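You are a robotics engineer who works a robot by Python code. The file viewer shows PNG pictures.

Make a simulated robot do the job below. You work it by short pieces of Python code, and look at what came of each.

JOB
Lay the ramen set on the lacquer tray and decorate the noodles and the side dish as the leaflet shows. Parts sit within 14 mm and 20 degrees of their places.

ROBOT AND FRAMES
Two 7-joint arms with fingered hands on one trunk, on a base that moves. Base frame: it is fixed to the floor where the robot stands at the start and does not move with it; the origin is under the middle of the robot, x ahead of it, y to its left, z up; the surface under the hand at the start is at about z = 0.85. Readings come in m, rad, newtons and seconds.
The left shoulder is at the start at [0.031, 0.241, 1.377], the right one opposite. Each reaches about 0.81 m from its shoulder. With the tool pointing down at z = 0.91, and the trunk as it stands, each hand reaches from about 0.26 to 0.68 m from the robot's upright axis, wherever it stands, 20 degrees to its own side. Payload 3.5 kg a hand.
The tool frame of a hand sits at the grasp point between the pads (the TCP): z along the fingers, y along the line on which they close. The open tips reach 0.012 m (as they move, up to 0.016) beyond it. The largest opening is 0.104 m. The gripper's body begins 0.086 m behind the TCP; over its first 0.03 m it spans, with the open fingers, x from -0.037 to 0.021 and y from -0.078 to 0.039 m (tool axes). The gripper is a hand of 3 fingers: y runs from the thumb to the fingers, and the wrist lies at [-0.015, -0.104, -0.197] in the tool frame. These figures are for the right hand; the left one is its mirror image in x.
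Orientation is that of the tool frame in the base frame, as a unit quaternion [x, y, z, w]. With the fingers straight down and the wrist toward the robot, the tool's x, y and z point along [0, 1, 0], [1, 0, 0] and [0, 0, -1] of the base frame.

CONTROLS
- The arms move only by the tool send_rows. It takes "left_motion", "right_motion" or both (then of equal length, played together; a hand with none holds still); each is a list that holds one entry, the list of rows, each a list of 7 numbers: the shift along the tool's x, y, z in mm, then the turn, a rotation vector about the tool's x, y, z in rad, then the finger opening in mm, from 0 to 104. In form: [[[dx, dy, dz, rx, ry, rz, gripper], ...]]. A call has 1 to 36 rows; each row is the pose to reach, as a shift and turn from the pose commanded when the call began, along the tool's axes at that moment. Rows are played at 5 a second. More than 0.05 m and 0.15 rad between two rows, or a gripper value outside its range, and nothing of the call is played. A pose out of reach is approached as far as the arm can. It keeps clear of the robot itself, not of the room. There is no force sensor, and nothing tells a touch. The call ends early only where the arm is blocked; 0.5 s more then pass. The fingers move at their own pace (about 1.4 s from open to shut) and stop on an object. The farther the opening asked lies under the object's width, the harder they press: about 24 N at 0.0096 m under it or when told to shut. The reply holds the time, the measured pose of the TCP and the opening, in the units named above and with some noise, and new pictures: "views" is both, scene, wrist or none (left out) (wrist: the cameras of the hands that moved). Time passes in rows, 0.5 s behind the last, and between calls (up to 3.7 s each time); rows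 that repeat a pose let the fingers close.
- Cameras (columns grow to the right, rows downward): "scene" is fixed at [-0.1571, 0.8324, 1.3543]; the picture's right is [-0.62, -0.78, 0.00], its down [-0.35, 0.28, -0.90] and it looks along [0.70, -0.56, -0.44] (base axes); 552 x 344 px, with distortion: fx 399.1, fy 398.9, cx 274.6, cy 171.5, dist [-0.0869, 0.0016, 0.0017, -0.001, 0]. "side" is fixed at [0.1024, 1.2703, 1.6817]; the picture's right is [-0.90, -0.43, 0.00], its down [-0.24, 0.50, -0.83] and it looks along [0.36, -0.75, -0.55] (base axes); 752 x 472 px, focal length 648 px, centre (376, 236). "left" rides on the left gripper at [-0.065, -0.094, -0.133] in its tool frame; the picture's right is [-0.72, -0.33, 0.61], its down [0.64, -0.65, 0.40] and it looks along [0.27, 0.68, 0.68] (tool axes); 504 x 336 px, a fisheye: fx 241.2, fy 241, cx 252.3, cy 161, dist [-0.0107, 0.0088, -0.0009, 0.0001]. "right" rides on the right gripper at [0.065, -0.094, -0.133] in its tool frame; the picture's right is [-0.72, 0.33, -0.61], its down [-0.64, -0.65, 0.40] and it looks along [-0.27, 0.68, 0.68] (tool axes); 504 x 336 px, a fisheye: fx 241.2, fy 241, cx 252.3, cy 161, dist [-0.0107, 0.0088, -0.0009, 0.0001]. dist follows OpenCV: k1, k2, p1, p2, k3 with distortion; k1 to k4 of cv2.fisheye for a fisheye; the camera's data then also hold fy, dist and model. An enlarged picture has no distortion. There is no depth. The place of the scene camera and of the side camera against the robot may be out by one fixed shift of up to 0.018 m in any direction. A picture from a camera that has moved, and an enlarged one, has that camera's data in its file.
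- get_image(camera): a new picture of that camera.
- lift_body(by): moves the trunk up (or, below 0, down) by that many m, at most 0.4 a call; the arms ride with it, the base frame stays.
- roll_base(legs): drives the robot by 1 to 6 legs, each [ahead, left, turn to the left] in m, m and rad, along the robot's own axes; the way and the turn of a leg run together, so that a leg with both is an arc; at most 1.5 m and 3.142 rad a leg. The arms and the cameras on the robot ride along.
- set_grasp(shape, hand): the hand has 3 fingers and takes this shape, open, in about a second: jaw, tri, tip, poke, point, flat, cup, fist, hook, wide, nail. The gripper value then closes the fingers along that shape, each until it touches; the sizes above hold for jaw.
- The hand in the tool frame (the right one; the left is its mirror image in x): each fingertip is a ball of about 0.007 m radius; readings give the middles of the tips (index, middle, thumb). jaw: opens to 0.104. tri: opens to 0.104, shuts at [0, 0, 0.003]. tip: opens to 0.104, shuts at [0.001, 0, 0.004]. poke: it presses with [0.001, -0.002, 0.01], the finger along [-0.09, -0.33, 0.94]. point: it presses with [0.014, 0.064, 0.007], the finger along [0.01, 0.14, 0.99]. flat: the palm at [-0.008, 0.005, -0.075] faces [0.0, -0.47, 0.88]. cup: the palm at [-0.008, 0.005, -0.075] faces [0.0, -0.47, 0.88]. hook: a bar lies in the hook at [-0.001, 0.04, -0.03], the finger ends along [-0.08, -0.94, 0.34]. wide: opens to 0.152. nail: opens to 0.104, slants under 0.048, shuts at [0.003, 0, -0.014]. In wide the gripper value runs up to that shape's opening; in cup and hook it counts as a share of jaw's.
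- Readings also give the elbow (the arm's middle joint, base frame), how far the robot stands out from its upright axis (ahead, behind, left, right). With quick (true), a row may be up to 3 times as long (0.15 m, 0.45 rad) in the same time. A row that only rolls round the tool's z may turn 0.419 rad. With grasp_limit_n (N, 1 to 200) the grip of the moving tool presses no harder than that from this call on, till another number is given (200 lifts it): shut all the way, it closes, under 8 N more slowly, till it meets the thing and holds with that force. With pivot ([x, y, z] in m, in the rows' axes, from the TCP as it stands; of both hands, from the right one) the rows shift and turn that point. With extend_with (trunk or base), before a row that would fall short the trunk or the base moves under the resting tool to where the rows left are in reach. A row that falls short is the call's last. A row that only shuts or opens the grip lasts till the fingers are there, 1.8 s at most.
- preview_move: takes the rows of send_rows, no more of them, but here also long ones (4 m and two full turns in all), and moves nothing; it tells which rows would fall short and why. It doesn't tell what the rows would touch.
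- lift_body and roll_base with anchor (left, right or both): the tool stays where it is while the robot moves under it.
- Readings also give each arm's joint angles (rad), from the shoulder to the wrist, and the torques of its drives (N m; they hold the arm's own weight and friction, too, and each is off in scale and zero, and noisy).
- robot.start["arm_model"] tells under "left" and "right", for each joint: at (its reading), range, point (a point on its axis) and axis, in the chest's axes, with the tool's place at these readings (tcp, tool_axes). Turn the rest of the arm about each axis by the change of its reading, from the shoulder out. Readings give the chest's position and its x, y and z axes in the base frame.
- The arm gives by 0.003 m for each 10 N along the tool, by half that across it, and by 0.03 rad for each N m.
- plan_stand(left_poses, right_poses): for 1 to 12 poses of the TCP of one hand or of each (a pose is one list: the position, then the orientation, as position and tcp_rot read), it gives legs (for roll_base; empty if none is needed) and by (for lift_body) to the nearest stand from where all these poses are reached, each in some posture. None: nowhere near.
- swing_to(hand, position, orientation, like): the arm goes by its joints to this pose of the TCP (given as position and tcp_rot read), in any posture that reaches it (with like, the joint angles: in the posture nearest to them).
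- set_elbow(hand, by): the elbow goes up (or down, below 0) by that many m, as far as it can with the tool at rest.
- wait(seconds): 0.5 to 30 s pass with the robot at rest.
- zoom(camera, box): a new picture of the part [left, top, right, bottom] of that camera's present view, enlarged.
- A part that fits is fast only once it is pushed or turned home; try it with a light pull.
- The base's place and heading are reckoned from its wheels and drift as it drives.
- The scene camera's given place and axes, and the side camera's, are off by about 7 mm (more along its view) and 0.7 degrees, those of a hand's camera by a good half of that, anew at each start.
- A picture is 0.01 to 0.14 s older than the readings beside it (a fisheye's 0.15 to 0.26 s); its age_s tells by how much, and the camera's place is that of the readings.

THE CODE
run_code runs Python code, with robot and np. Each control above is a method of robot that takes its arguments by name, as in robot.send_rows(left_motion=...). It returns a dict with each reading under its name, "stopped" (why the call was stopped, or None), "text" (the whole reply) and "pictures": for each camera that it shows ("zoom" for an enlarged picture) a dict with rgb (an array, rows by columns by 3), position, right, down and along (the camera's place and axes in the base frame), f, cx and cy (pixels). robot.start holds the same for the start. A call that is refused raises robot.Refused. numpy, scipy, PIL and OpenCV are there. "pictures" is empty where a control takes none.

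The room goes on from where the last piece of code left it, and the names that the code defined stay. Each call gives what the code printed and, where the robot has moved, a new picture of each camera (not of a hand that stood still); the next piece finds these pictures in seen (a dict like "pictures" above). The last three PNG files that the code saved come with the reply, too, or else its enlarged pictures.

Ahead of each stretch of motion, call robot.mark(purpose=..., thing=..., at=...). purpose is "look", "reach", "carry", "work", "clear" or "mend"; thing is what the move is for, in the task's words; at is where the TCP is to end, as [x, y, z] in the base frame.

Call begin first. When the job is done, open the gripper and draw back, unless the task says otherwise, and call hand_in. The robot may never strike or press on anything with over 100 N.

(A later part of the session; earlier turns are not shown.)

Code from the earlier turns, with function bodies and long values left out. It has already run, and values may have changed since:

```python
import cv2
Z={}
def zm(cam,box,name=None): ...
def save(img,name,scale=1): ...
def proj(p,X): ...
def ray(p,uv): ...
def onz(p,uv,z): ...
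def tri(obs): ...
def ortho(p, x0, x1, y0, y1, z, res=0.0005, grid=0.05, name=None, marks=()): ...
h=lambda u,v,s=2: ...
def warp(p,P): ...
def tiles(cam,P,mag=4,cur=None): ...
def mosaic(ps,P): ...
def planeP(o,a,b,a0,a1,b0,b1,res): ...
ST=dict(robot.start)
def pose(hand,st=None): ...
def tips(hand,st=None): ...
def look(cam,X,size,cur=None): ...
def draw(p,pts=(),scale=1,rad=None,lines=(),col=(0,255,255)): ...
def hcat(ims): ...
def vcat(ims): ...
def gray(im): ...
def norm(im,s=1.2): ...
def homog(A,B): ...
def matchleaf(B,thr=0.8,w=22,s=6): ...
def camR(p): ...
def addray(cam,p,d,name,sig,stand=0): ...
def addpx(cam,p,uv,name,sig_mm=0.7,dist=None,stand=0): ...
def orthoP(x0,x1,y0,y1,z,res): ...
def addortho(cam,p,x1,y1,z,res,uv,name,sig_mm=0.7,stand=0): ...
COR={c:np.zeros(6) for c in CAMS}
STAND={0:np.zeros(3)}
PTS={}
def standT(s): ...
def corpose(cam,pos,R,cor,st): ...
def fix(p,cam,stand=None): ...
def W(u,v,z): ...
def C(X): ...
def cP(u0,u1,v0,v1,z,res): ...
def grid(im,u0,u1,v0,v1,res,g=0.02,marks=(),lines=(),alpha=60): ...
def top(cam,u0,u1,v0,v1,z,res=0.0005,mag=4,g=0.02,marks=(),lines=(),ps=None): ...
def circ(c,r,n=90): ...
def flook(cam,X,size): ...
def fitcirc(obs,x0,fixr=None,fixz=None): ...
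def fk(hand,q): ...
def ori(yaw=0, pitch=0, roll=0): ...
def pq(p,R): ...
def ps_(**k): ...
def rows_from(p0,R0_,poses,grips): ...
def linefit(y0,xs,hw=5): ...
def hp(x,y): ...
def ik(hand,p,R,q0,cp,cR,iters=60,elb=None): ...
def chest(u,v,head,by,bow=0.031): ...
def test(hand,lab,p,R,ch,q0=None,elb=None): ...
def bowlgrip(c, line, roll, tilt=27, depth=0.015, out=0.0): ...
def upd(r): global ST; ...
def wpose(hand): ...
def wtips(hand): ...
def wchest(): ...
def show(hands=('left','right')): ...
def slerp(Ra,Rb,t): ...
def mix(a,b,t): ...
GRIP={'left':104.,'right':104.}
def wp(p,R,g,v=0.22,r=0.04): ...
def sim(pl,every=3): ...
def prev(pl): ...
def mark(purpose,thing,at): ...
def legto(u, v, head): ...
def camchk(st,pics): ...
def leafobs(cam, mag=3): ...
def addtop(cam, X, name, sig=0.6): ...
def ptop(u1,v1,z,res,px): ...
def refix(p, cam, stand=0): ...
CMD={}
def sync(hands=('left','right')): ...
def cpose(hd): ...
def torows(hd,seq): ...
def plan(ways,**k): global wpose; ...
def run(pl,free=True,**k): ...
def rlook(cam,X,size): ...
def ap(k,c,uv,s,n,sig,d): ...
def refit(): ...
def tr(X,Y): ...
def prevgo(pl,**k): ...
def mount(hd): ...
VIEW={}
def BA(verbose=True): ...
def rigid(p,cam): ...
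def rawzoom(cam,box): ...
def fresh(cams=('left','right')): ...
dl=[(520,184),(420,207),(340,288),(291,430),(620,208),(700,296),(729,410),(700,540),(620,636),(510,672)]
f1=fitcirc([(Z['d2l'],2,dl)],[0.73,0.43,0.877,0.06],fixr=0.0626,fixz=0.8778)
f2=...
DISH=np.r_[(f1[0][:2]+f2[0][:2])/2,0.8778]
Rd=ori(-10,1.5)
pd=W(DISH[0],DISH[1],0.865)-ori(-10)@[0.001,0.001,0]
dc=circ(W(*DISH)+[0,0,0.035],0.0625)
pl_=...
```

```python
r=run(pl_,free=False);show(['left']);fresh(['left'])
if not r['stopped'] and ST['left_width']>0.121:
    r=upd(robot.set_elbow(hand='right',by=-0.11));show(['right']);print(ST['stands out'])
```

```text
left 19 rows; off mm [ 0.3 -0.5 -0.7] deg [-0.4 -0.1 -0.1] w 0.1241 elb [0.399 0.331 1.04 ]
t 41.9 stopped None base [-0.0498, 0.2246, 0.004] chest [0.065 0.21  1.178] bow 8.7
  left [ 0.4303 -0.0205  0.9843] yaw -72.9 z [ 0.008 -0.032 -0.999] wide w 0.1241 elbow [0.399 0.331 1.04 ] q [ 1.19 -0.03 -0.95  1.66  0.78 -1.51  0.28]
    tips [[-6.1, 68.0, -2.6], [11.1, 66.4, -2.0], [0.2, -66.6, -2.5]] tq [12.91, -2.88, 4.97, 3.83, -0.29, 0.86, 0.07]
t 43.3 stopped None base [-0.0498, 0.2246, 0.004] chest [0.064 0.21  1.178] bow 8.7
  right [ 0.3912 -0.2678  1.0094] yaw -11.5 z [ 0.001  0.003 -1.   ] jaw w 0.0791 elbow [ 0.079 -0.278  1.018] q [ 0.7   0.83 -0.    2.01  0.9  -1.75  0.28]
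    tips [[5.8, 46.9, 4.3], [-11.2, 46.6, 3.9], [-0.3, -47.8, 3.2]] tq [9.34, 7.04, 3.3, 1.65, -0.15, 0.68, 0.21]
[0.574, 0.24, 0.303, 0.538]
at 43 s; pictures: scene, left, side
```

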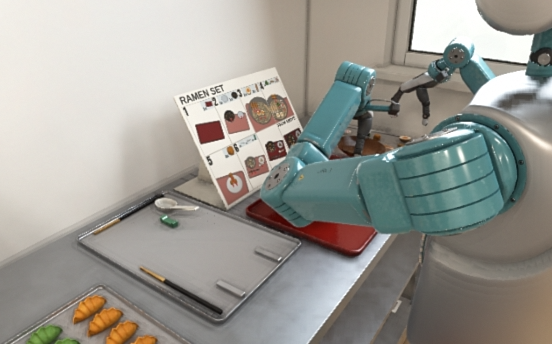

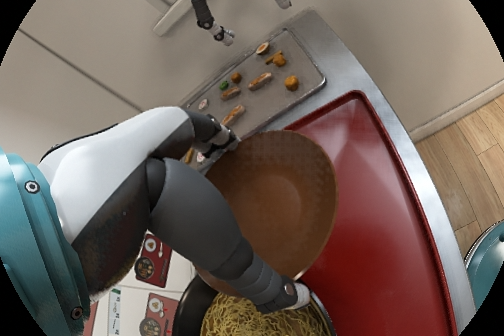

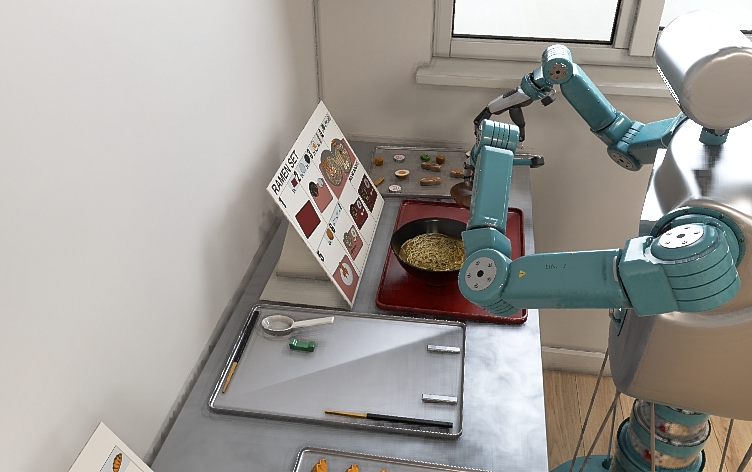

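```python
leg=legto(0.012,0.025,12);print(leg)
r=upd(robot.roll_base(legs=[leg]));STAND[2]=STAND[1].copy();SID=2;sync();show();print(ST['stands out']);fresh()
print(leafobs('right'),leafobs('left'))
save(hcat([top('right',0.34,0.76,-0.54,-0.20,0.863,0.0005),top('left',0.34,0.76,-0.54,-0.20,0.863,0.0005)]),'a.png')
```

```text
[0.00597177186496837, -0.20339718584561137, 0.4864487031063767]
t 45.5 stopped None base [0.0026, 0.0274, 0.488] chest [0.065 0.03  1.177] bow 8.7
  left [ 0.4946 -0.0015  0.9848] yaw -44.9 z [ 0.018 -0.022 -1.   ] wide w 0.1242 elbow [0.302 0.292 1.038] q [ 1.2  -0.03 -0.95  1.66  0.78 -1.52  0.28]
    tips [[-7.1, 67.6, -3.1], [10.7, 66.4, -2.0], [0.2, -66.6, -2.5]] tq [13.3, -3.36, 5.06, 3.64, -0.16, 0.74, 0.01]
  right [ 0.5773 -0.2397  1.0098] yaw 16.3 z [ 0.001  0.001 -1.   ] jaw w 0.0791 elbow [ 0.307 -0.393  1.02 ] q [ 0.7   0.84 -0.    2.01  0.9  -1.75  0.28]
    tips [[5.8, 46.9, 4.3], [-11.2, 46.6, 3.9], [-0.3, -47.8, 3.2]] tq [8.47, 6.35, 3.6, 1.57, -0.09, 0.74, 0.16]
[0.574, 0.24, 0.303, 0.539]
43 18
at 45 s; pictures: scene, right, left, side, a.png
```

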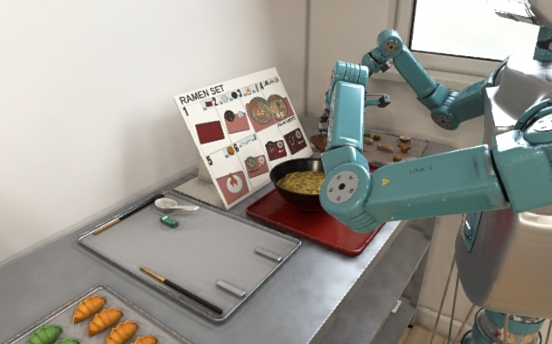

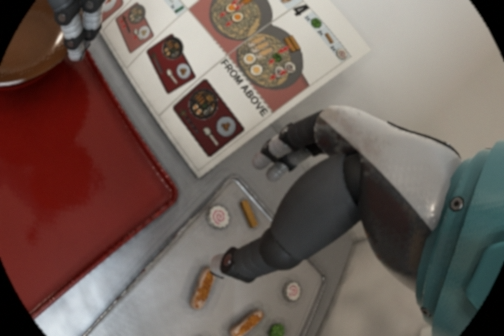

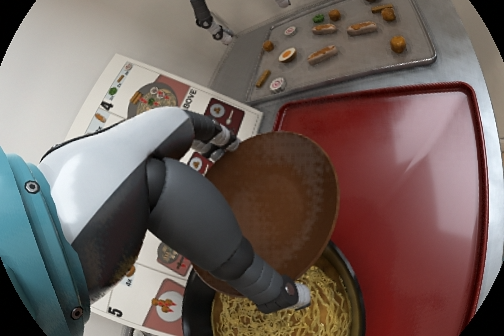

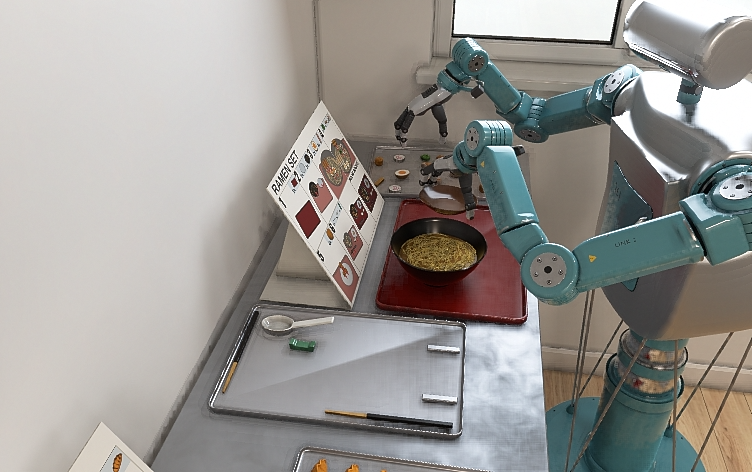

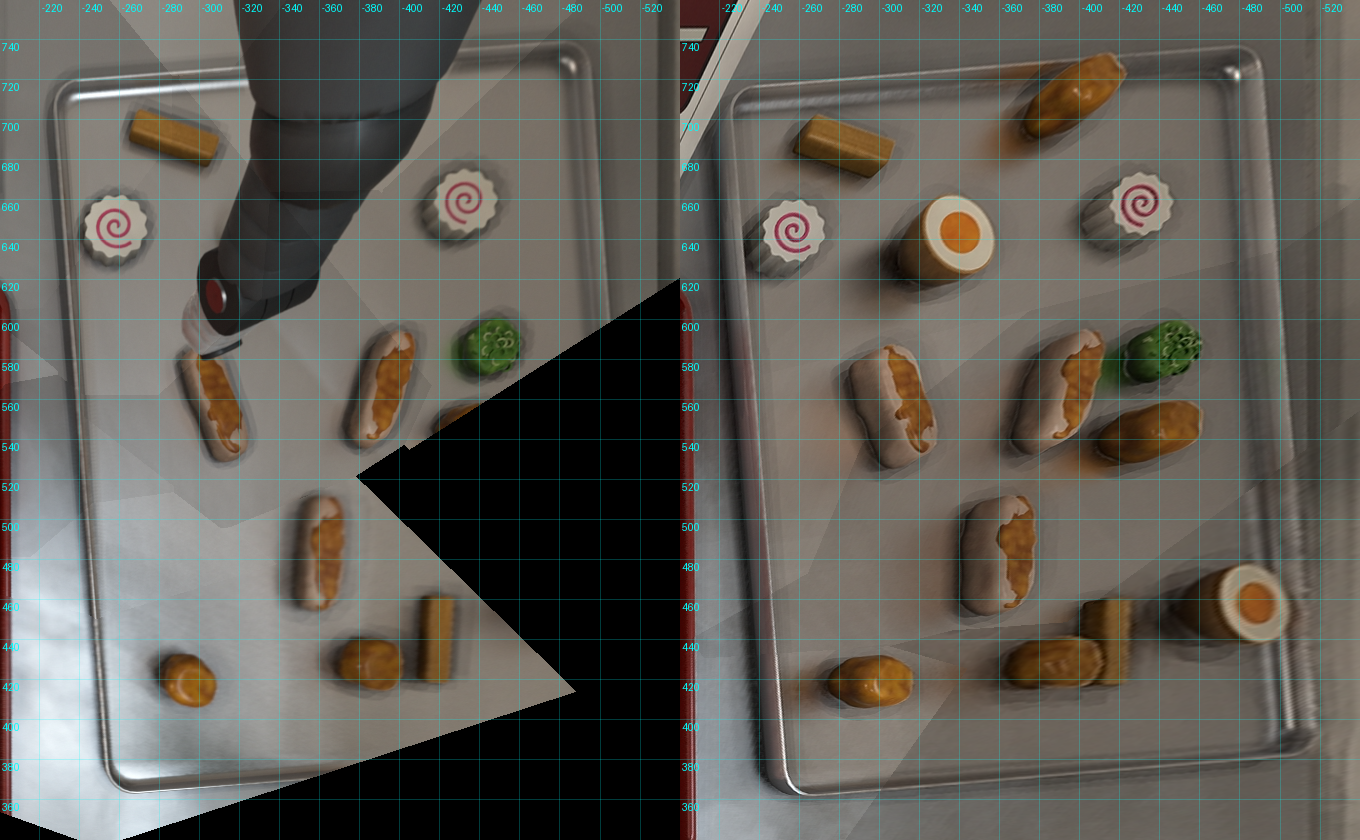

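```python
for n,px in[('narA',(115,226)),('narB',(465,200))]:addtop('right',ptop(0.76,-0.20,0.863,0.0005,px),n,0.5)
for n,px in[('narA',(793-680,230)),('narB',(1141-680,203)),('eggA',(960-680,232)),('eggB',(1255-680,603))]:addtop('left',ptop(0.76,-0.20,0.863,0.0005,px),n,0.5)
BA()
for n in['narA','narB','eggA','eggB']:print(n,np.round(C(PTS[n]),4))
save(hcat([top('left',0.30,0.64,-0.23,0.23,0.866,0.0006,3,0.02),top('side',0.30,0.64,-0.23,0.23,0.866,0.0006,3,0.02)]),'a.png')
pc,Rc=cpose('left');dcen=pc+Rc@(Rd.T@(W(*DISH)-pd))
Z['dh']=flook('left',dcen,0.17);save(draw(Z['dh'],[],2,None,[circ(dcen,0.0626)]),'b.png')
Z['dhs']=flook('side',dcen,0.2);save(draw(Z['dhs'],[],1.5,None,[circ(dcen,0.0626)]),'c.png')
```

```text
scene [ -0.6 -11.3   4. ] [0.44 0.23 0.35] sd [1.7 1.2 1.7] [0.07 0.09 0.07]
side [ 1.3 -8.6 -1.4] [-0.1  -0.01  0.21] sd [2.3 1.2 2.2] [0.05 0.1  0.09]
left [-1.9 -1.6  2.9] [ 0.12  0.21 -0.15] sd [0.6 0.6 0.8] [0.09 0.1  0.08]
right [-1.  -0.2 -2. ] [-0.04 -0.21  0.12] sd [0.6 0.6 0.8] [0.11 0.09 0.08]
stand 1 [-0.6 -3.5  0.1] sd [0.9 1.2 1.6]
stand 2 [-2.2  1.1 -4.7] sd [1.1 1.5 1.8]
  view left [0.24 0.3  1.25] [ 1.7 -1.1  0.9 -0.5 -0.2  0.5]
  view left [0.29 0.08 1.25] [-0.1 -0.  -1.   0.1  0.4 -2. ]
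  view left [0.34 0.73 1.02] [0.8 0.  0.4 0.4 0.3 0.4]
  view left [0.36 0.13 1.11] [-0.8 -0.1  0.2  0.9  0.3  0.6]
  view left [0.52 0.56 1.08] [ 0.2  2.1 -1.1 -0.8  0.  -0.1]
  view right [0.31 0.11 1.26] [ 1.9  2.2  0.2 -1.3 -0.   1.7]
  view right [0.34 0.3  1.02] [ 0.4  0.7 -0.3 -0.4  0.5 -0.1]
  view right [ 0.35 -0.09  1.14] [-1.  -0.6 -0.4  0.3 -0.4 -0. ]
  view right [ 0.36 -0.12  1.26] [-0.3  0.8 -0.4  0.1  0.5  0.1]
  view right [ 0.51 -0.06  1.14] [-0.7  0.6 -0.2  0.2 -0.8 -1.4]
rms 0.42 [('side', 'right0', 2.3), ('left', 'L54', 2.3), ('scene', 'left1', 2.0), ('side', 'eggB', 1.9), ('scene', 'gleft0', 1.9), ('side', 'wl1', 1.8)]
narA [ 0.6443 -0.2558  0.8632]
narB [ 0.6567 -0.43    0.8632]
eggA [ 0.6349 -0.3285  0.8706]
eggB [ 0.4539 -0.4711  0.8706]
at 45 s; pictures: a.png, b.png, c.png
```

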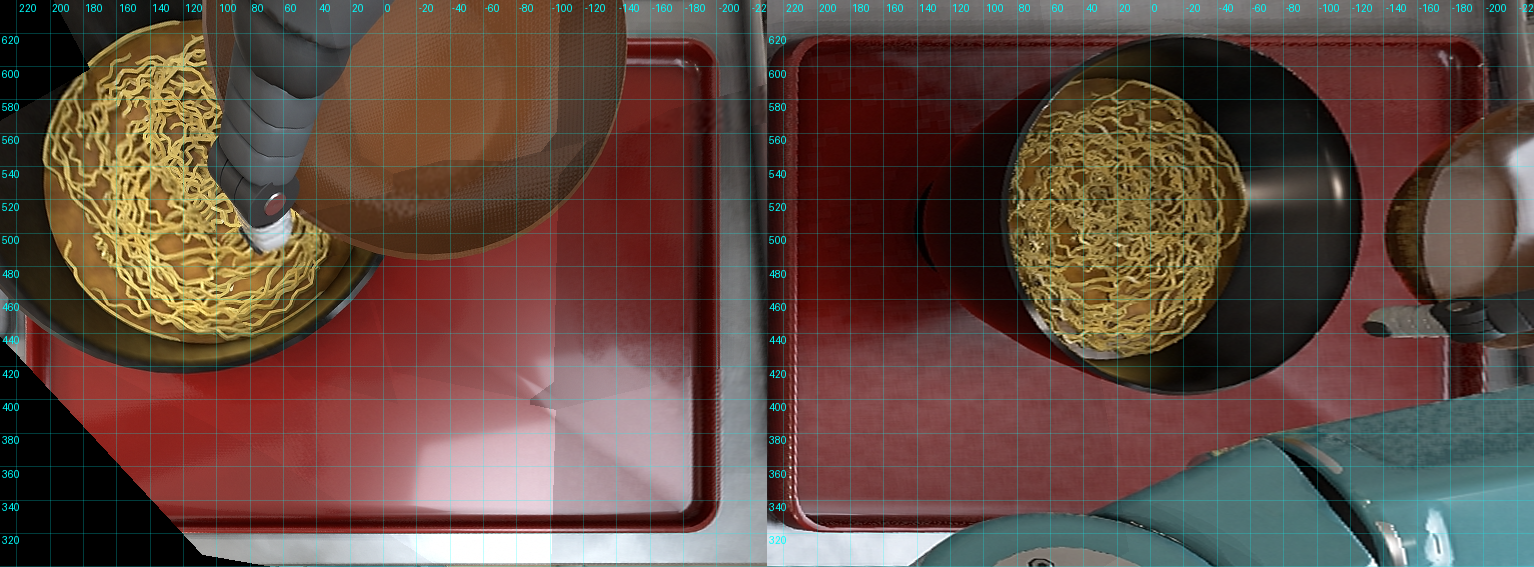

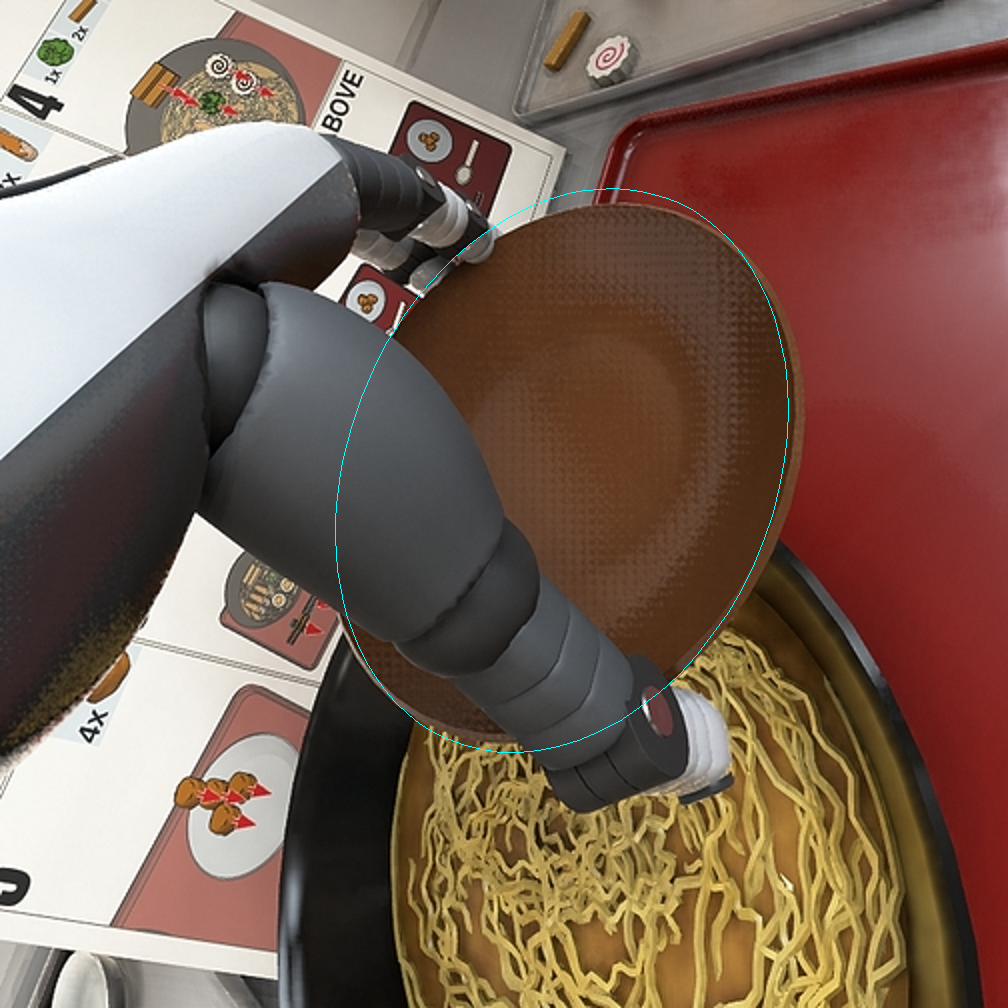

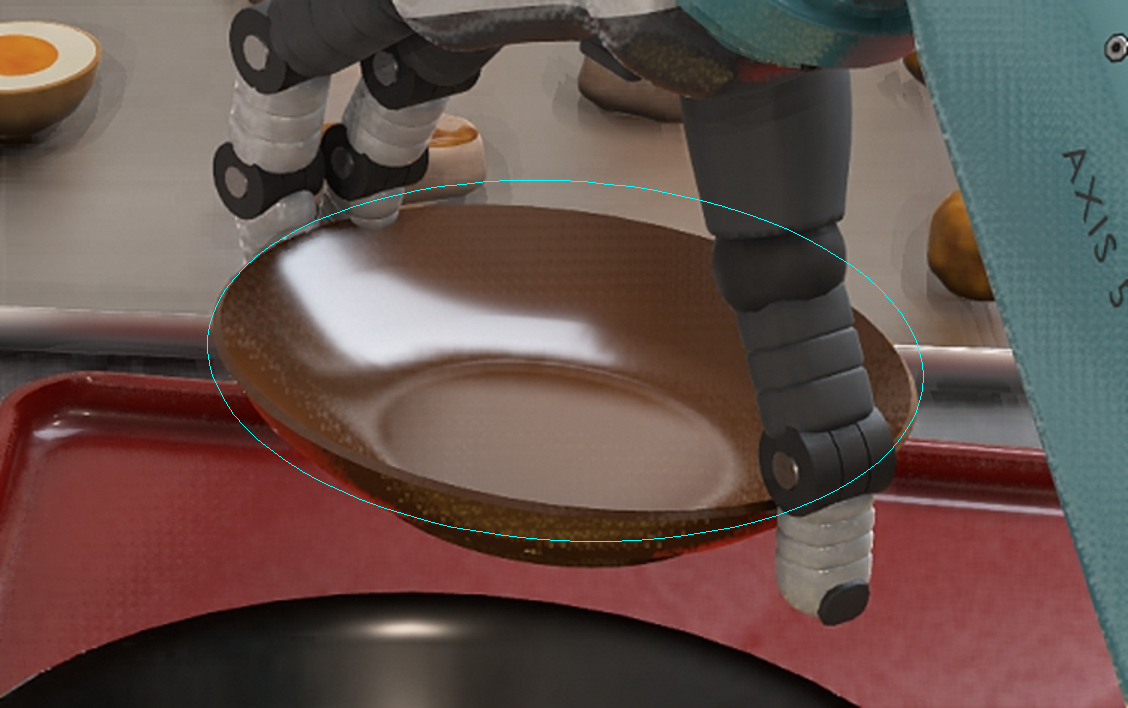

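```python
TRAY=np.array([0.470,0.006]);DT=tr(120,64.7)
off=Rd.T@(W(*DISH)-pd);Rp=ori(-45,1.5,0);pp=W(DT[0],DT[1],0.8778)-Rp@off;print(C(pp))
hov=W(0.556,-0.307,0.935)
ways={'left':[wp(pp+W(-0.003,0.005,0.115),Rp,116,v=0.15,r=0.05),wp(pp+[0,0,0.02],Rp,116,v=0.13,r=0.01),wp(pp+[0,0,0.0003],Rp,116,v=0.035)],
'right':[wp(hov+[0,0,0.055],ori(21),78),wp(hov+[0,0,0.005],ori(21),78),wp(hov,ori(21),78)]}
pl_=plan(ways,acc=0.3);ok=prev(pl_);sim(pl_,4)
if ok:
    mark('carry','side dish',pp)
    r=run(pl_,free=False);show();fresh()
    dc=circ(W(DT[0],DT[1],0.8778),0.0626)
    save(hcat([draw(flook('left',W(DT[0],DT[1],0.8778),0.2),wtips('left'),1.2,0.007,[dc]),draw(flook('right',W(DT[0],DT[1],0.8778),0.2),wtips('left'),1.2,0.007,[dc]),draw(flook('side',W(DT[0],DT[1],0.89),0.22),wtips('left'),1.0,0.007,[dc])]),'a.png')
```

```text
[ 0.53328579 -0.114       0.865     ]
11 rows: every row is in reach
left 3 [ 0.52  -0.079  0.979] g116 err 0.000 0.00 q [ 1.27 -0.27 -1.01  1.31  0.71 -1.39  0.27] elb [0.31 0.23 1.06] wr [0.45 0.01 1.17]
left 7 [ 0.533 -0.114  0.892] g116 err 0.000 0.00 q [ 1.17 -0.37 -1.11  1.04  0.64 -1.14  0.21] elb [0.3  0.19 1.04] wr [ 0.47 -0.03  1.09]
left 10 [ 0.533 -0.114  0.865] g116 err 0.000 0.00 q [ 1.13 -0.37 -1.13  0.99  0.62 -1.08  0.19] elb [0.29 0.19 1.03] wr [ 0.47 -0.03  1.06]
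right 3 [ 0.561 -0.288  0.994] g79 err 0.000 0.00 q [ 0.49  0.91  0.21  1.99  1.01 -1.67  0.11] elb [ 0.27 -0.41  1.01] wr [ 0.47 -0.34  1.19]
right 7 [ 0.556 -0.307  0.944] g78 err 0.000 0.00 q [ 0.3   0.86  0.31  1.97  0.99 -1.56 -0.02] elb [ 0.24 -0.41  0.99] wr [ 0.46 -0.36  1.14]
right 10 [ 0.556 -0.307  0.935] g78 err 0.000 0.00 q [ 0.29  0.84  0.31  1.96  0.98 -1.54 -0.03] elb [ 0.23 -0.41  0.99] wr [ 0.46 -0.36  1.13]
left 11 rows; off mm [-1.  -0.2  3.9] deg [-0.4 -0.1  0.2] w 0.1226 elb [0.315 0.21  1.087]
right 11 rows; off mm [-1.7 -0.4  0.3] deg [-0.3  0.2 -0.2] w 0.0767 elb [ 0.229 -0.41   0.986]
t 48.0 stopped None base [0.0028, 0.0271, 0.488] chest [0.064 0.036 1.179] bow 8.6
  left [ 0.5323 -0.1142  0.8692] yaw -45.2 z [ 0.023 -0.025 -0.999] wide w 0.1226 elbow [0.315 0.21  1.087] q [ 1.4  -0.32 -1.54  0.98  0.99 -0.87  0.42]
    tips [[-4.6, 67.0, -3.9], [10.7, 66.4, -2.0], [0.2, -66.6, -2.5]] tq [10.76, -3.19, 3.92, 2.16, -0.02, 0.45, 0.0]
  right [ 0.5543 -0.3074  0.9353] yaw 21.2 z [ 0.004  0.004 -1.   ] jaw w 0.0767 elbow [ 0.229 -0.41   0.986] q [ 0.28  0.84  0.31  1.96  0.98 -1.53 -0.04]
    tips [[6.0, 46.3, 4.1], [-10.6, 46.3, 3.9], [-0.2, -46.6, 2.7]] tq [6.18, 8.62, 3.53, 2.28, 0.06, 0.78, 0.18]
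at 48 s; pictures: scene, right, left, side, a.png
```

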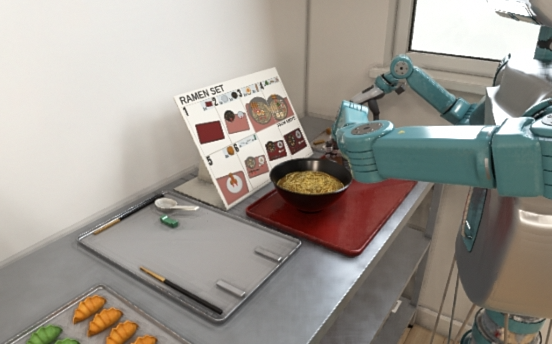

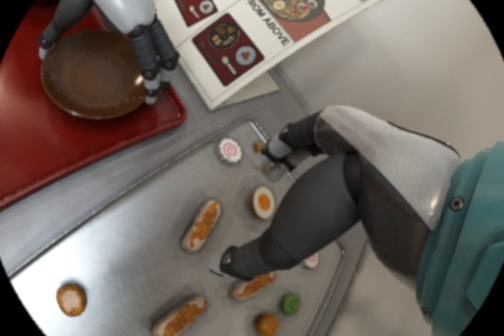

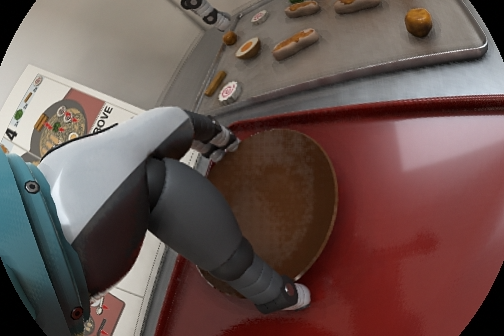

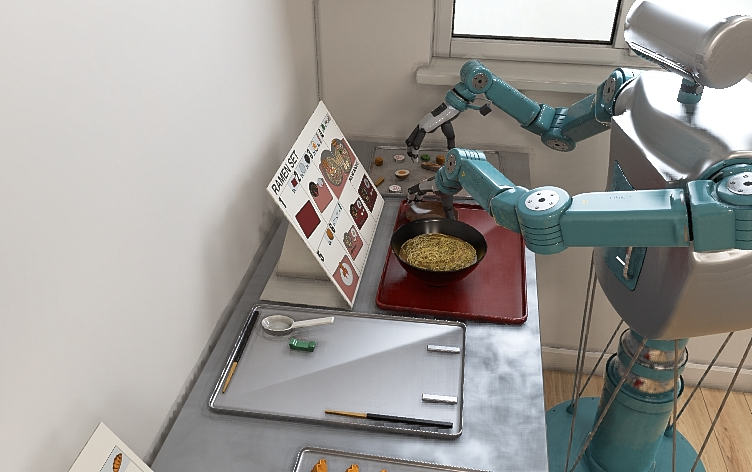

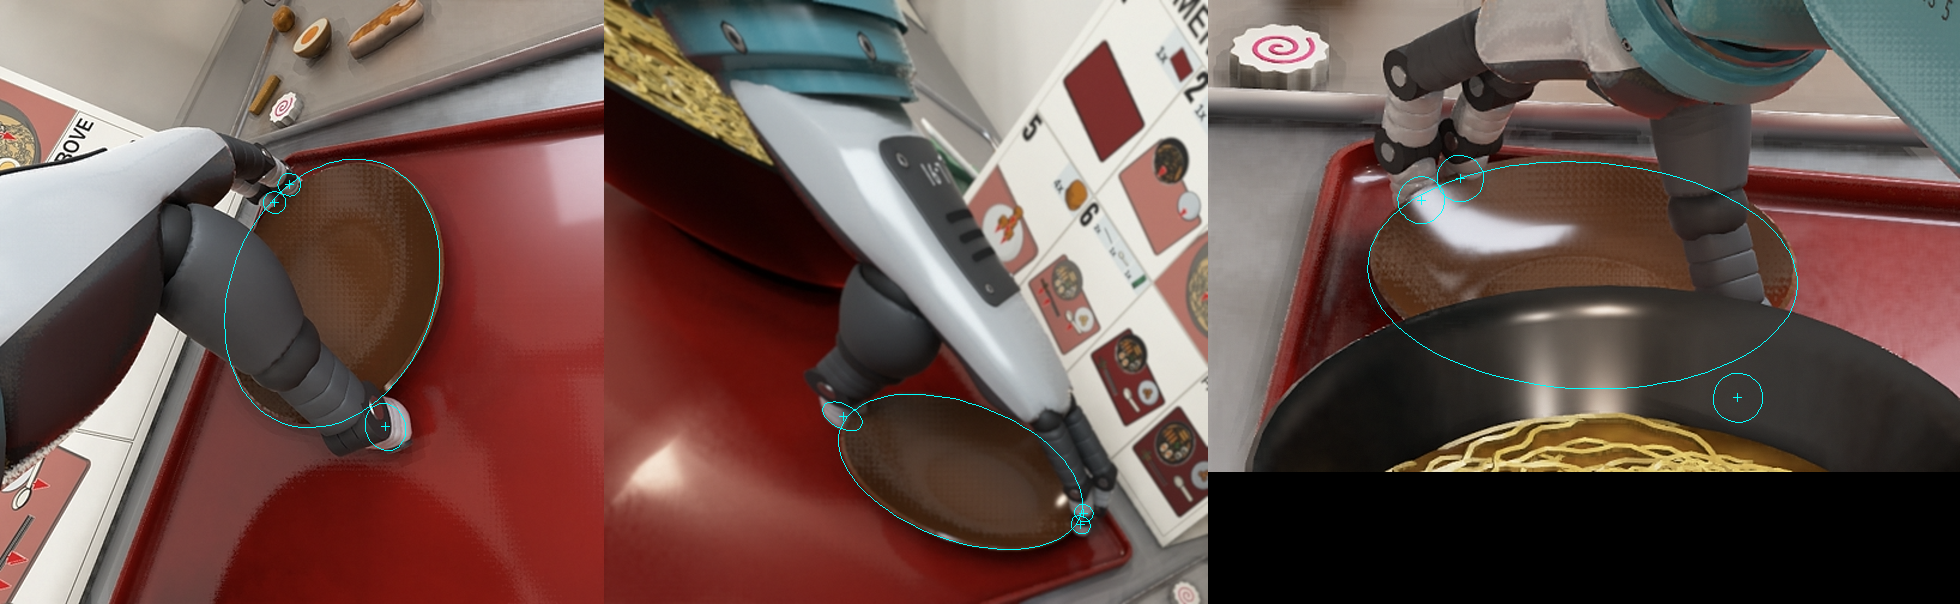

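```python
mark('clear','side dish',W(0.47,0.38,1.0))
CMD['left'][0]=CMD['left'][0]+0
r=run({'left':[(pp+[0,0,0.003],Rp,126.),(pp+[0,0,0.003],Rp,144.)]},free=False)
pl_=plan({'left':[wp(pp+[0,0,0.04],Rp,146,v=0.1,r=0.01),wp(pp+[0,0,0.135],Rp,146,r=0.05),wp(W(0.47,0.38,1.0),ori(-30),104)]});ok=prev(pl_);sim(pl_,4)
if ok:
    r=run(pl_);show();fresh()
    dc=circ(W(DT[0],DT[1],0.8778),0.0626);rimc=circ(W(0.505,0.091,0.9408),0.0985)
    Z['d3r']=flook('right',W(DT[0],DT[1],0.8778),0.16);Z['d3s']=flook('side',W(DT[0],DT[1],0.88),0.2);Z['b3l']=flook('left',W(0.505,0.091,0.93),0.24)
    save(hcat([draw(Z['d3r'],[],1.5,0.007,[dc]),draw(Z['d3s'],[],1.3,0.007,[dc])]),'a.png');save(draw(Z['b3l'],[],2,None,[rimc,circ(W(0.505,0.091,0.9113),0.0798)]),'b.png')
    save(hcat([top('right',0.40,0.68,-0.50,-0.24,0.864,0.00035,3),top('side',0.40,0.68,-0.50,-0.24,0.864,0.00035,5)]),'c.png')
```

```text
left 2 rows; off mm [-1.1  0.1  1.5] deg [-0.  -0.1  0.3] w 0.1441 elb [0.315 0.21  1.087]
17 rows: every row is in reach
left 3 [ 0.533 -0.111  0.974] g146 err 0.000 0.00 q [ 1.59 -0.29 -1.42  1.11  1.1  -1.06  0.44] elb [0.33 0.22 1.14] wr [ 0.47 -0.02  1.17]
left 7 [0.513 0.045 1.   ] g132 err 0.000 0.00 q [ 1.6   0.22 -1.36  1.67  1.13 -1.19  0.55] elb [0.32 0.37 1.14] wr [0.44 0.13 1.2 ]
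left 11 [0.492 0.212 1.   ] g118 err 0.000 0.00 q [ 1.55  0.71 -1.29  1.92  1.27 -1.17  0.4 ] elb [0.24 0.5  1.14] wr [0.41 0.29 1.2 ]
left 15 [0.472 0.365 1.   ] g105 err 0.000 0.00 q [ 1.5   1.08 -1.21  1.88  1.49 -1.11  0.05] elb [0.14 0.56 1.15] wr [0.39 0.43 1.2 ]
left 16 [0.47 0.38 1.  ] g104 err 0.000 0.00 q [ 1.49  1.11 -1.21  1.87  1.51 -1.1   0.01] elb [0.14 0.56 1.15] wr [0.39 0.45 1.2 ]
left 17 rows; off mm [-0.1 -1.   0.5] deg [-0.1  0.1  0.2] w 0.1055 elb [0.133 0.562 1.173]
t 53.2 stopped None base [0.0028, 0.027, 0.488] chest [0.063 0.035 1.18 ] bow 8.6
  left [0.4699 0.379  1.0005] yaw -30.2 z [ 0.002  0.001 -1.   ] wide w 0.1055 elbow [0.133 0.562 1.173] q [ 1.66  1.12 -1.42  1.86  1.57 -1.02  0.  ]
    tips [[-5.9, 56.5, 4.2], [11.3, 59.8, 3.4], [-0.4, -57.3, 2.5]] tq [11.14, -0.18, 6.39, 1.15, -0.04, 0.5, 0.09]
  right [ 0.5546 -0.3076  0.9351] yaw 21.2 z [ 0.001  0.004 -1.   ] jaw w 0.0767 elbow [ 0.229 -0.412  0.988] q [ 0.28  0.84  0.31  1.96  0.97 -1.53 -0.04]
    tips [[6.0, 46.3, 4.1], [-10.6, 46.3, 3.9], [-0.2, -46.6, 2.7]] tq [7.02, 9.55, 3.65, 2.52, 0.07, 0.68, 0.2]
at 53 s; pictures: scene, left, side, a.png, b.png, c.png
```

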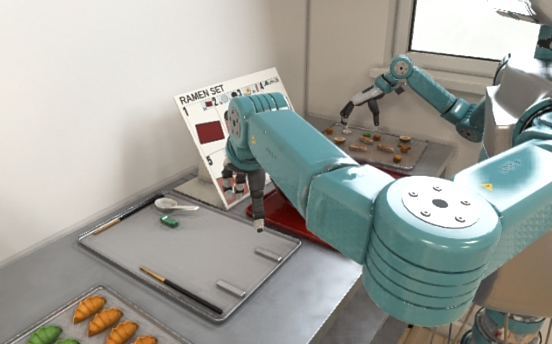

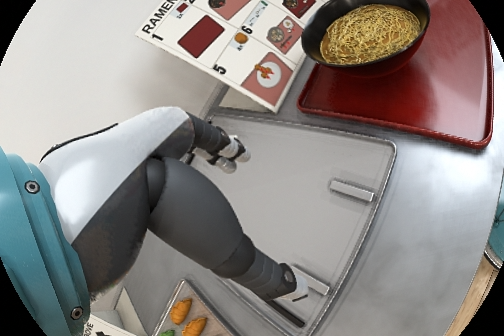

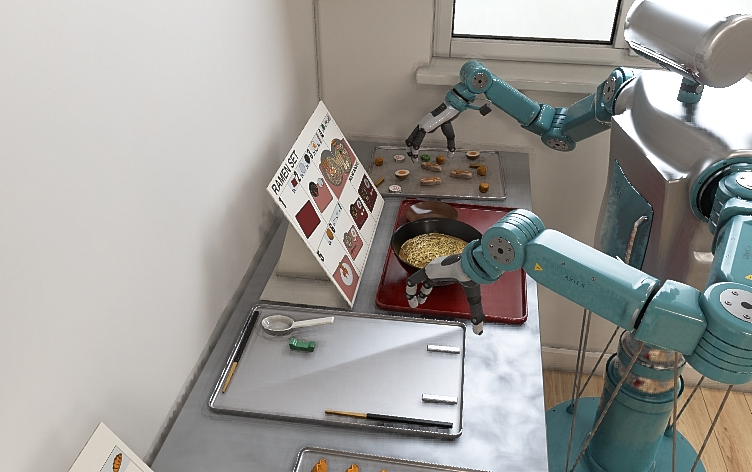

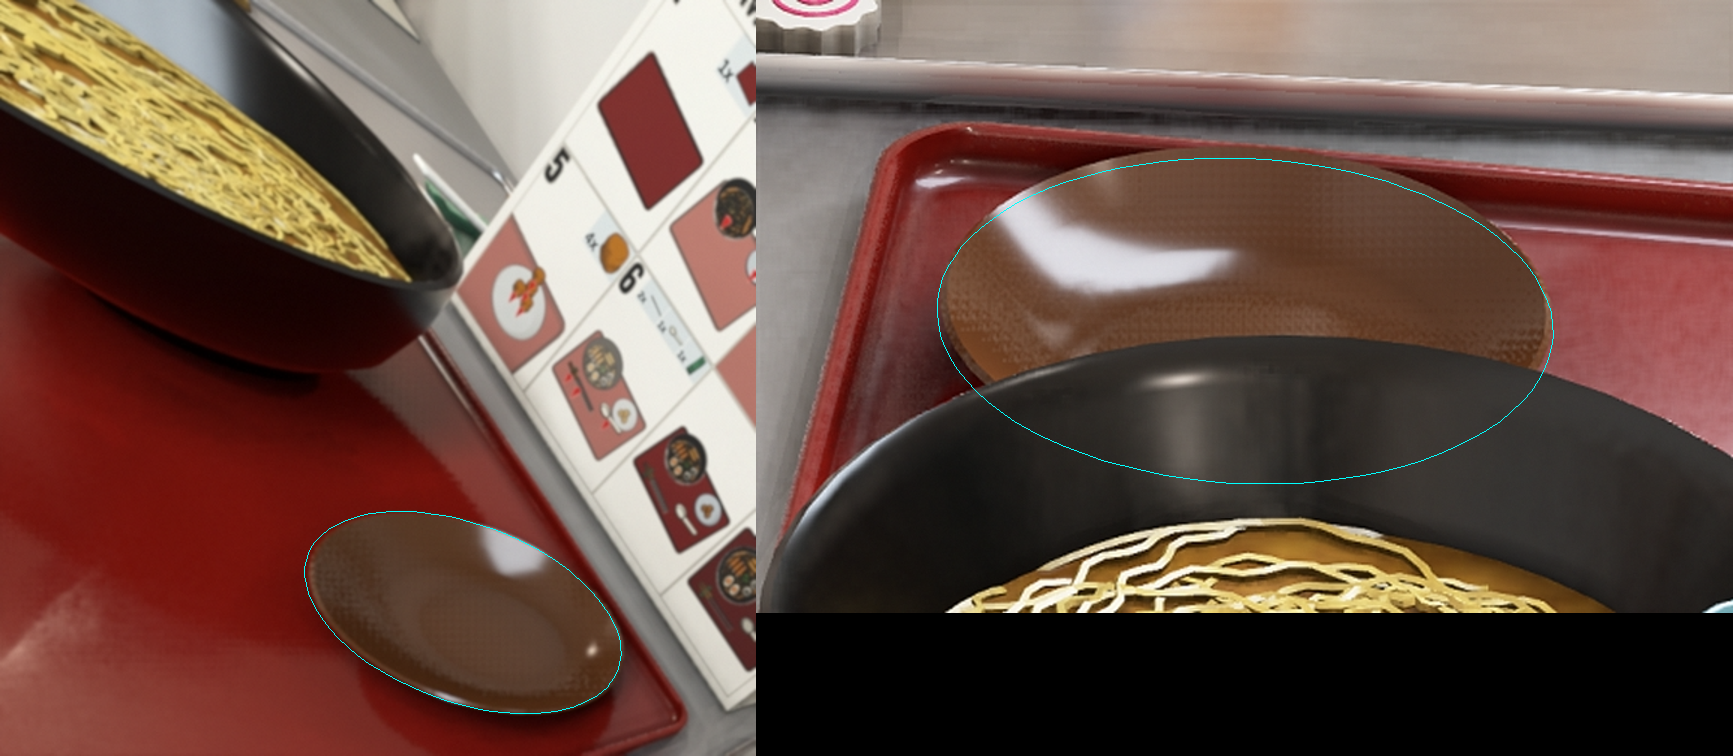

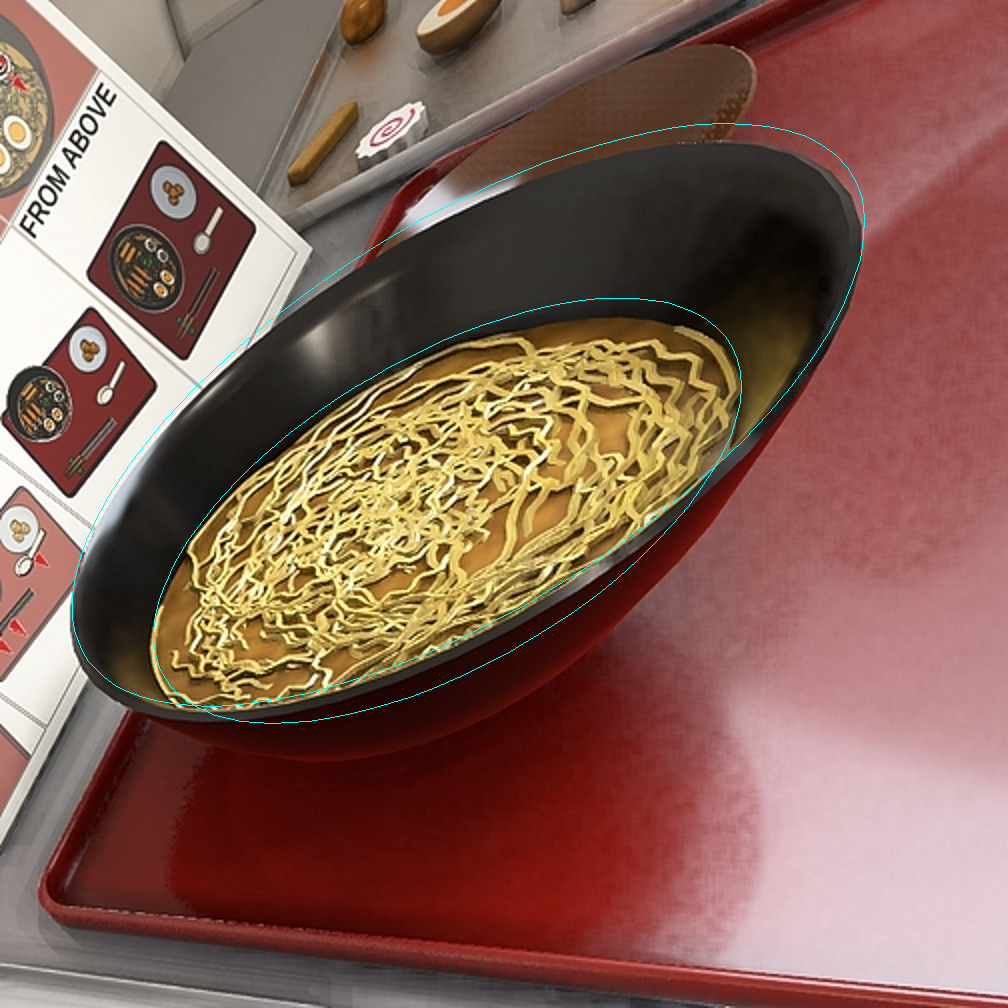

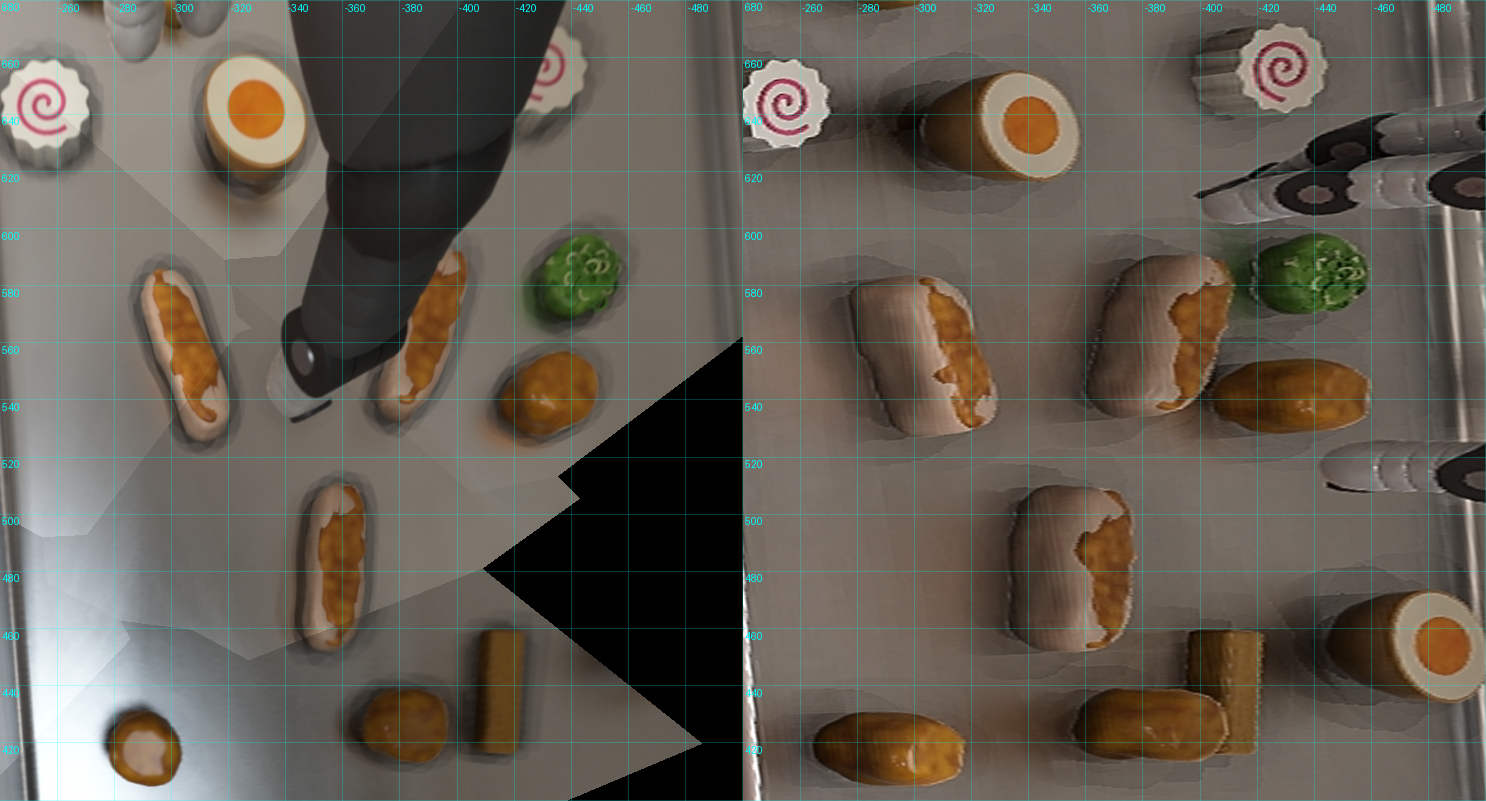

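```python
def fix(p,cam,stand=None):
    q=dict(p);V=VIEW.get((cam,)+tuple(np.round(p['position'],4)),np.zeros(6)) if cam=='left' else np.zeros(6)
    cor=COR[cam].copy();cor[:3]+=V[:3];cor[3:]+=V[3:]
    pos,R=corpose(cam,np.array(p['position']),camR(p),cor,STAND[SID if stand is None else stand])
    q['position']=pos;q['right'],q['down'],q['along']=R.T;return q
print(leafobs('left',4))
def blob(cam,u,v,z,half=0.045,res=0.00025,thr=None,kind='warm',size=None):
    p=flook(cam,W(u,v,z),size or half*2.6);P=cP(u-half,u+half,v-half,v+half,z,res);im=warp(p,P)[0]
    f=cv2.GaussianBlur(im,(0,0),1.2).astype('f4');s=f.sum(2)/3+10
    ch={'warm':(f[...,0]-f[...,2])/s,'green':(f[...,1]-(f[...,0]+f[...,2])/2)/s,'white':s/255}[kind]
    bg=np.median(np.r_[ch[0],ch[-1],ch[:,0],ch[:,-1]]);m=(ch>bg+(thr or {'warm':0.13,'green':0.15,'white':0.1}[kind])).astype('u1')
    m=cv2.morphologyEx(m,cv2.MORPH_CLOSE,np.ones((5,5),'u1'));m=cv2.morphologyEx(m,cv2.MORPH_OPEN,np.ones((5,5),'u1'))
    cs,_=cv2.findContours(m,cv2.RETR_EXTERNAL,cv2.CHAIN_APPROX_NONE);n=im.shape[0]/2
    c=max(cs,key=lambda c:cv2.pointPolygonTest(c,(n,n),True));c=cv2.convexHull(c);M=cv2.moments(c)
    x,y=M['m10']/M['m00'],M['m01']/M['m00'];a=0.5*np.arctan2(2*M['mu11'],M['mu20']-M['mu02']);d=np.array([np.cos(a),np.sin(a)]);e=np.array([-d[1],d[0]]);q=c[:,0]-[x,y]
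    L,Wd=q@d,q@e;x,y=np.array([x,y])+d*(L.max()+L.min())/2+e*(Wd.max()+Wd.min())/2
    yaw=(np.degrees(np.arctan2(-d[0],-d[1]))+90)%180-90
    cu,cv_=u+half-(y+.5)*res,v+half-(x+.5)*res
    print('%s: centre %.4f %.4f yaw %.1f size %.1f x %.1f'%(cam,cu,cv_,yaw,np.ptp(L)*res*1e3,np.ptp(Wd)*res*1e3))
    o=im.copy();cv2.drawContours(o,[c],-1,(0,255,255),1);blob.im=grid(o,u-half,u+half,v-half,v+half,res,0.01,[(cu,cv_)],alpha=35);return np.array([cu,cv_,yaw])
ims=[]
for c in['right','side']:
    for u,v in[(0.556,-0.304),(0.481,-0.356),(0.563,-0.388)]:blob(c,u,v,0.8635);ims.append(blob.im)
save(vcat([hcat(ims[:3]),hcat(ims[3:])]),'a.png')
BA()
Z['b3l']=flook('left',W(0.505,0.091,0.93),0.24);Z['b3s']=flook('side',W(0.505,0.091,0.93),0.27);Z['b3r']=flook('right',W(0.505,0.091,0.93),0.24)
save(hcat([draw(Z['b3l'],[],1.5,None,[rimc]),draw(Z['b3s'],[],1.3,None,[rimc])]),'b.png')
```

```text
36
right: centre 0.5560 -0.3032 yaw 15.8 size 62.9 x 25.2
right: centre 0.4820 -0.3546 yaw -8.5 size 59.0 x 28.2
right: centre 0.5629 -0.3897 yaw -22.8 size 64.1 x 18.9
side: centre 0.5566 -0.2945 yaw 73.5 size 77.6 x 58.0
side: centre 0.4792 -0.3457 yaw -79.7 size 69.3 x 58.9
side: centre 0.5602 -0.3894 yaw 82.9 size 94.2 x 65.5
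scene [ -0.7 -11.    3.1] [0.45 0.22 0.35] sd [1.6 1.2 1.6] [0.07 0.09 0.07]
side [ 1.3 -8.4 -2.6] [-0.1  -0.02  0.21] sd [2.3 1.2 2.1] [0.05 0.1  0.09]
left [-1.9 -1.6  2.6] [ 0.14  0.2  -0.17] sd [0.6 0.6 0.7] [0.09 0.1  0.07]
right [-1.  -0.2 -2.2] [-0.03 -0.2   0.11] sd [0.6 0.6 0.8] [0.11 0.09 0.08]
stand 1 [-0.6 -3.1  0.1] sd [0.9 1.2 1.6]
stand 2 [-1.5  0.7 -5.3] sd [1.  1.4 1.7]
  view left [0.24 0.45 1.13] [-0.2 -2.5 -0.1  1.6  0.1 -0.2]
  view left [0.24 0.3  1.25] [ 1.9 -1.   1.  -0.8 -0.1  0.7]
  view left [0.29 0.08 1.25] [-0.1  0.1 -0.8 -0.2  0.4 -1.9]
  view left [0.34 0.73 1.02] [0.8 0.2 0.5 0.3 0.3 0.4]
  view left [0.36 0.13 1.11] [-0.7  0.7 -0.1  0.2  0.1  0.5]
  view left [0.52 0.56 1.08] [ 0.1  2.2 -0.9 -0.9 -0.  -0.1]
  view right [0.31 0.11 1.26] [ 2.1  2.4  0.2 -1.3  0.   1.8]
  view right [0.34 0.3  1.02] [ 0.4  0.8 -0.4 -0.4  0.5 -0.1]
  view right [ 0.35 -0.09  1.14] [-0.7 -0.3 -0.2  0.1 -0.3  0.1]
  view right [ 0.36 -0.12  1.26] [-0.1  0.9 -0.4  0.1  0.6  0.2]
  view right [ 0.51 -0.06  1.14] [-1.3  0.1 -0.4  0.4 -1.  -1.8]
rms 0.41 [('left', 'L54', 2.3), ('side', 'right0', 2.1), ('scene', 'left1', 2.0), ('scene', 'gleft0', 2.0), ('side', 'eggB', 1.8), ('left', 'selfleft2', 1.7)]
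at 53 s; pictures: a.png, b.png
```

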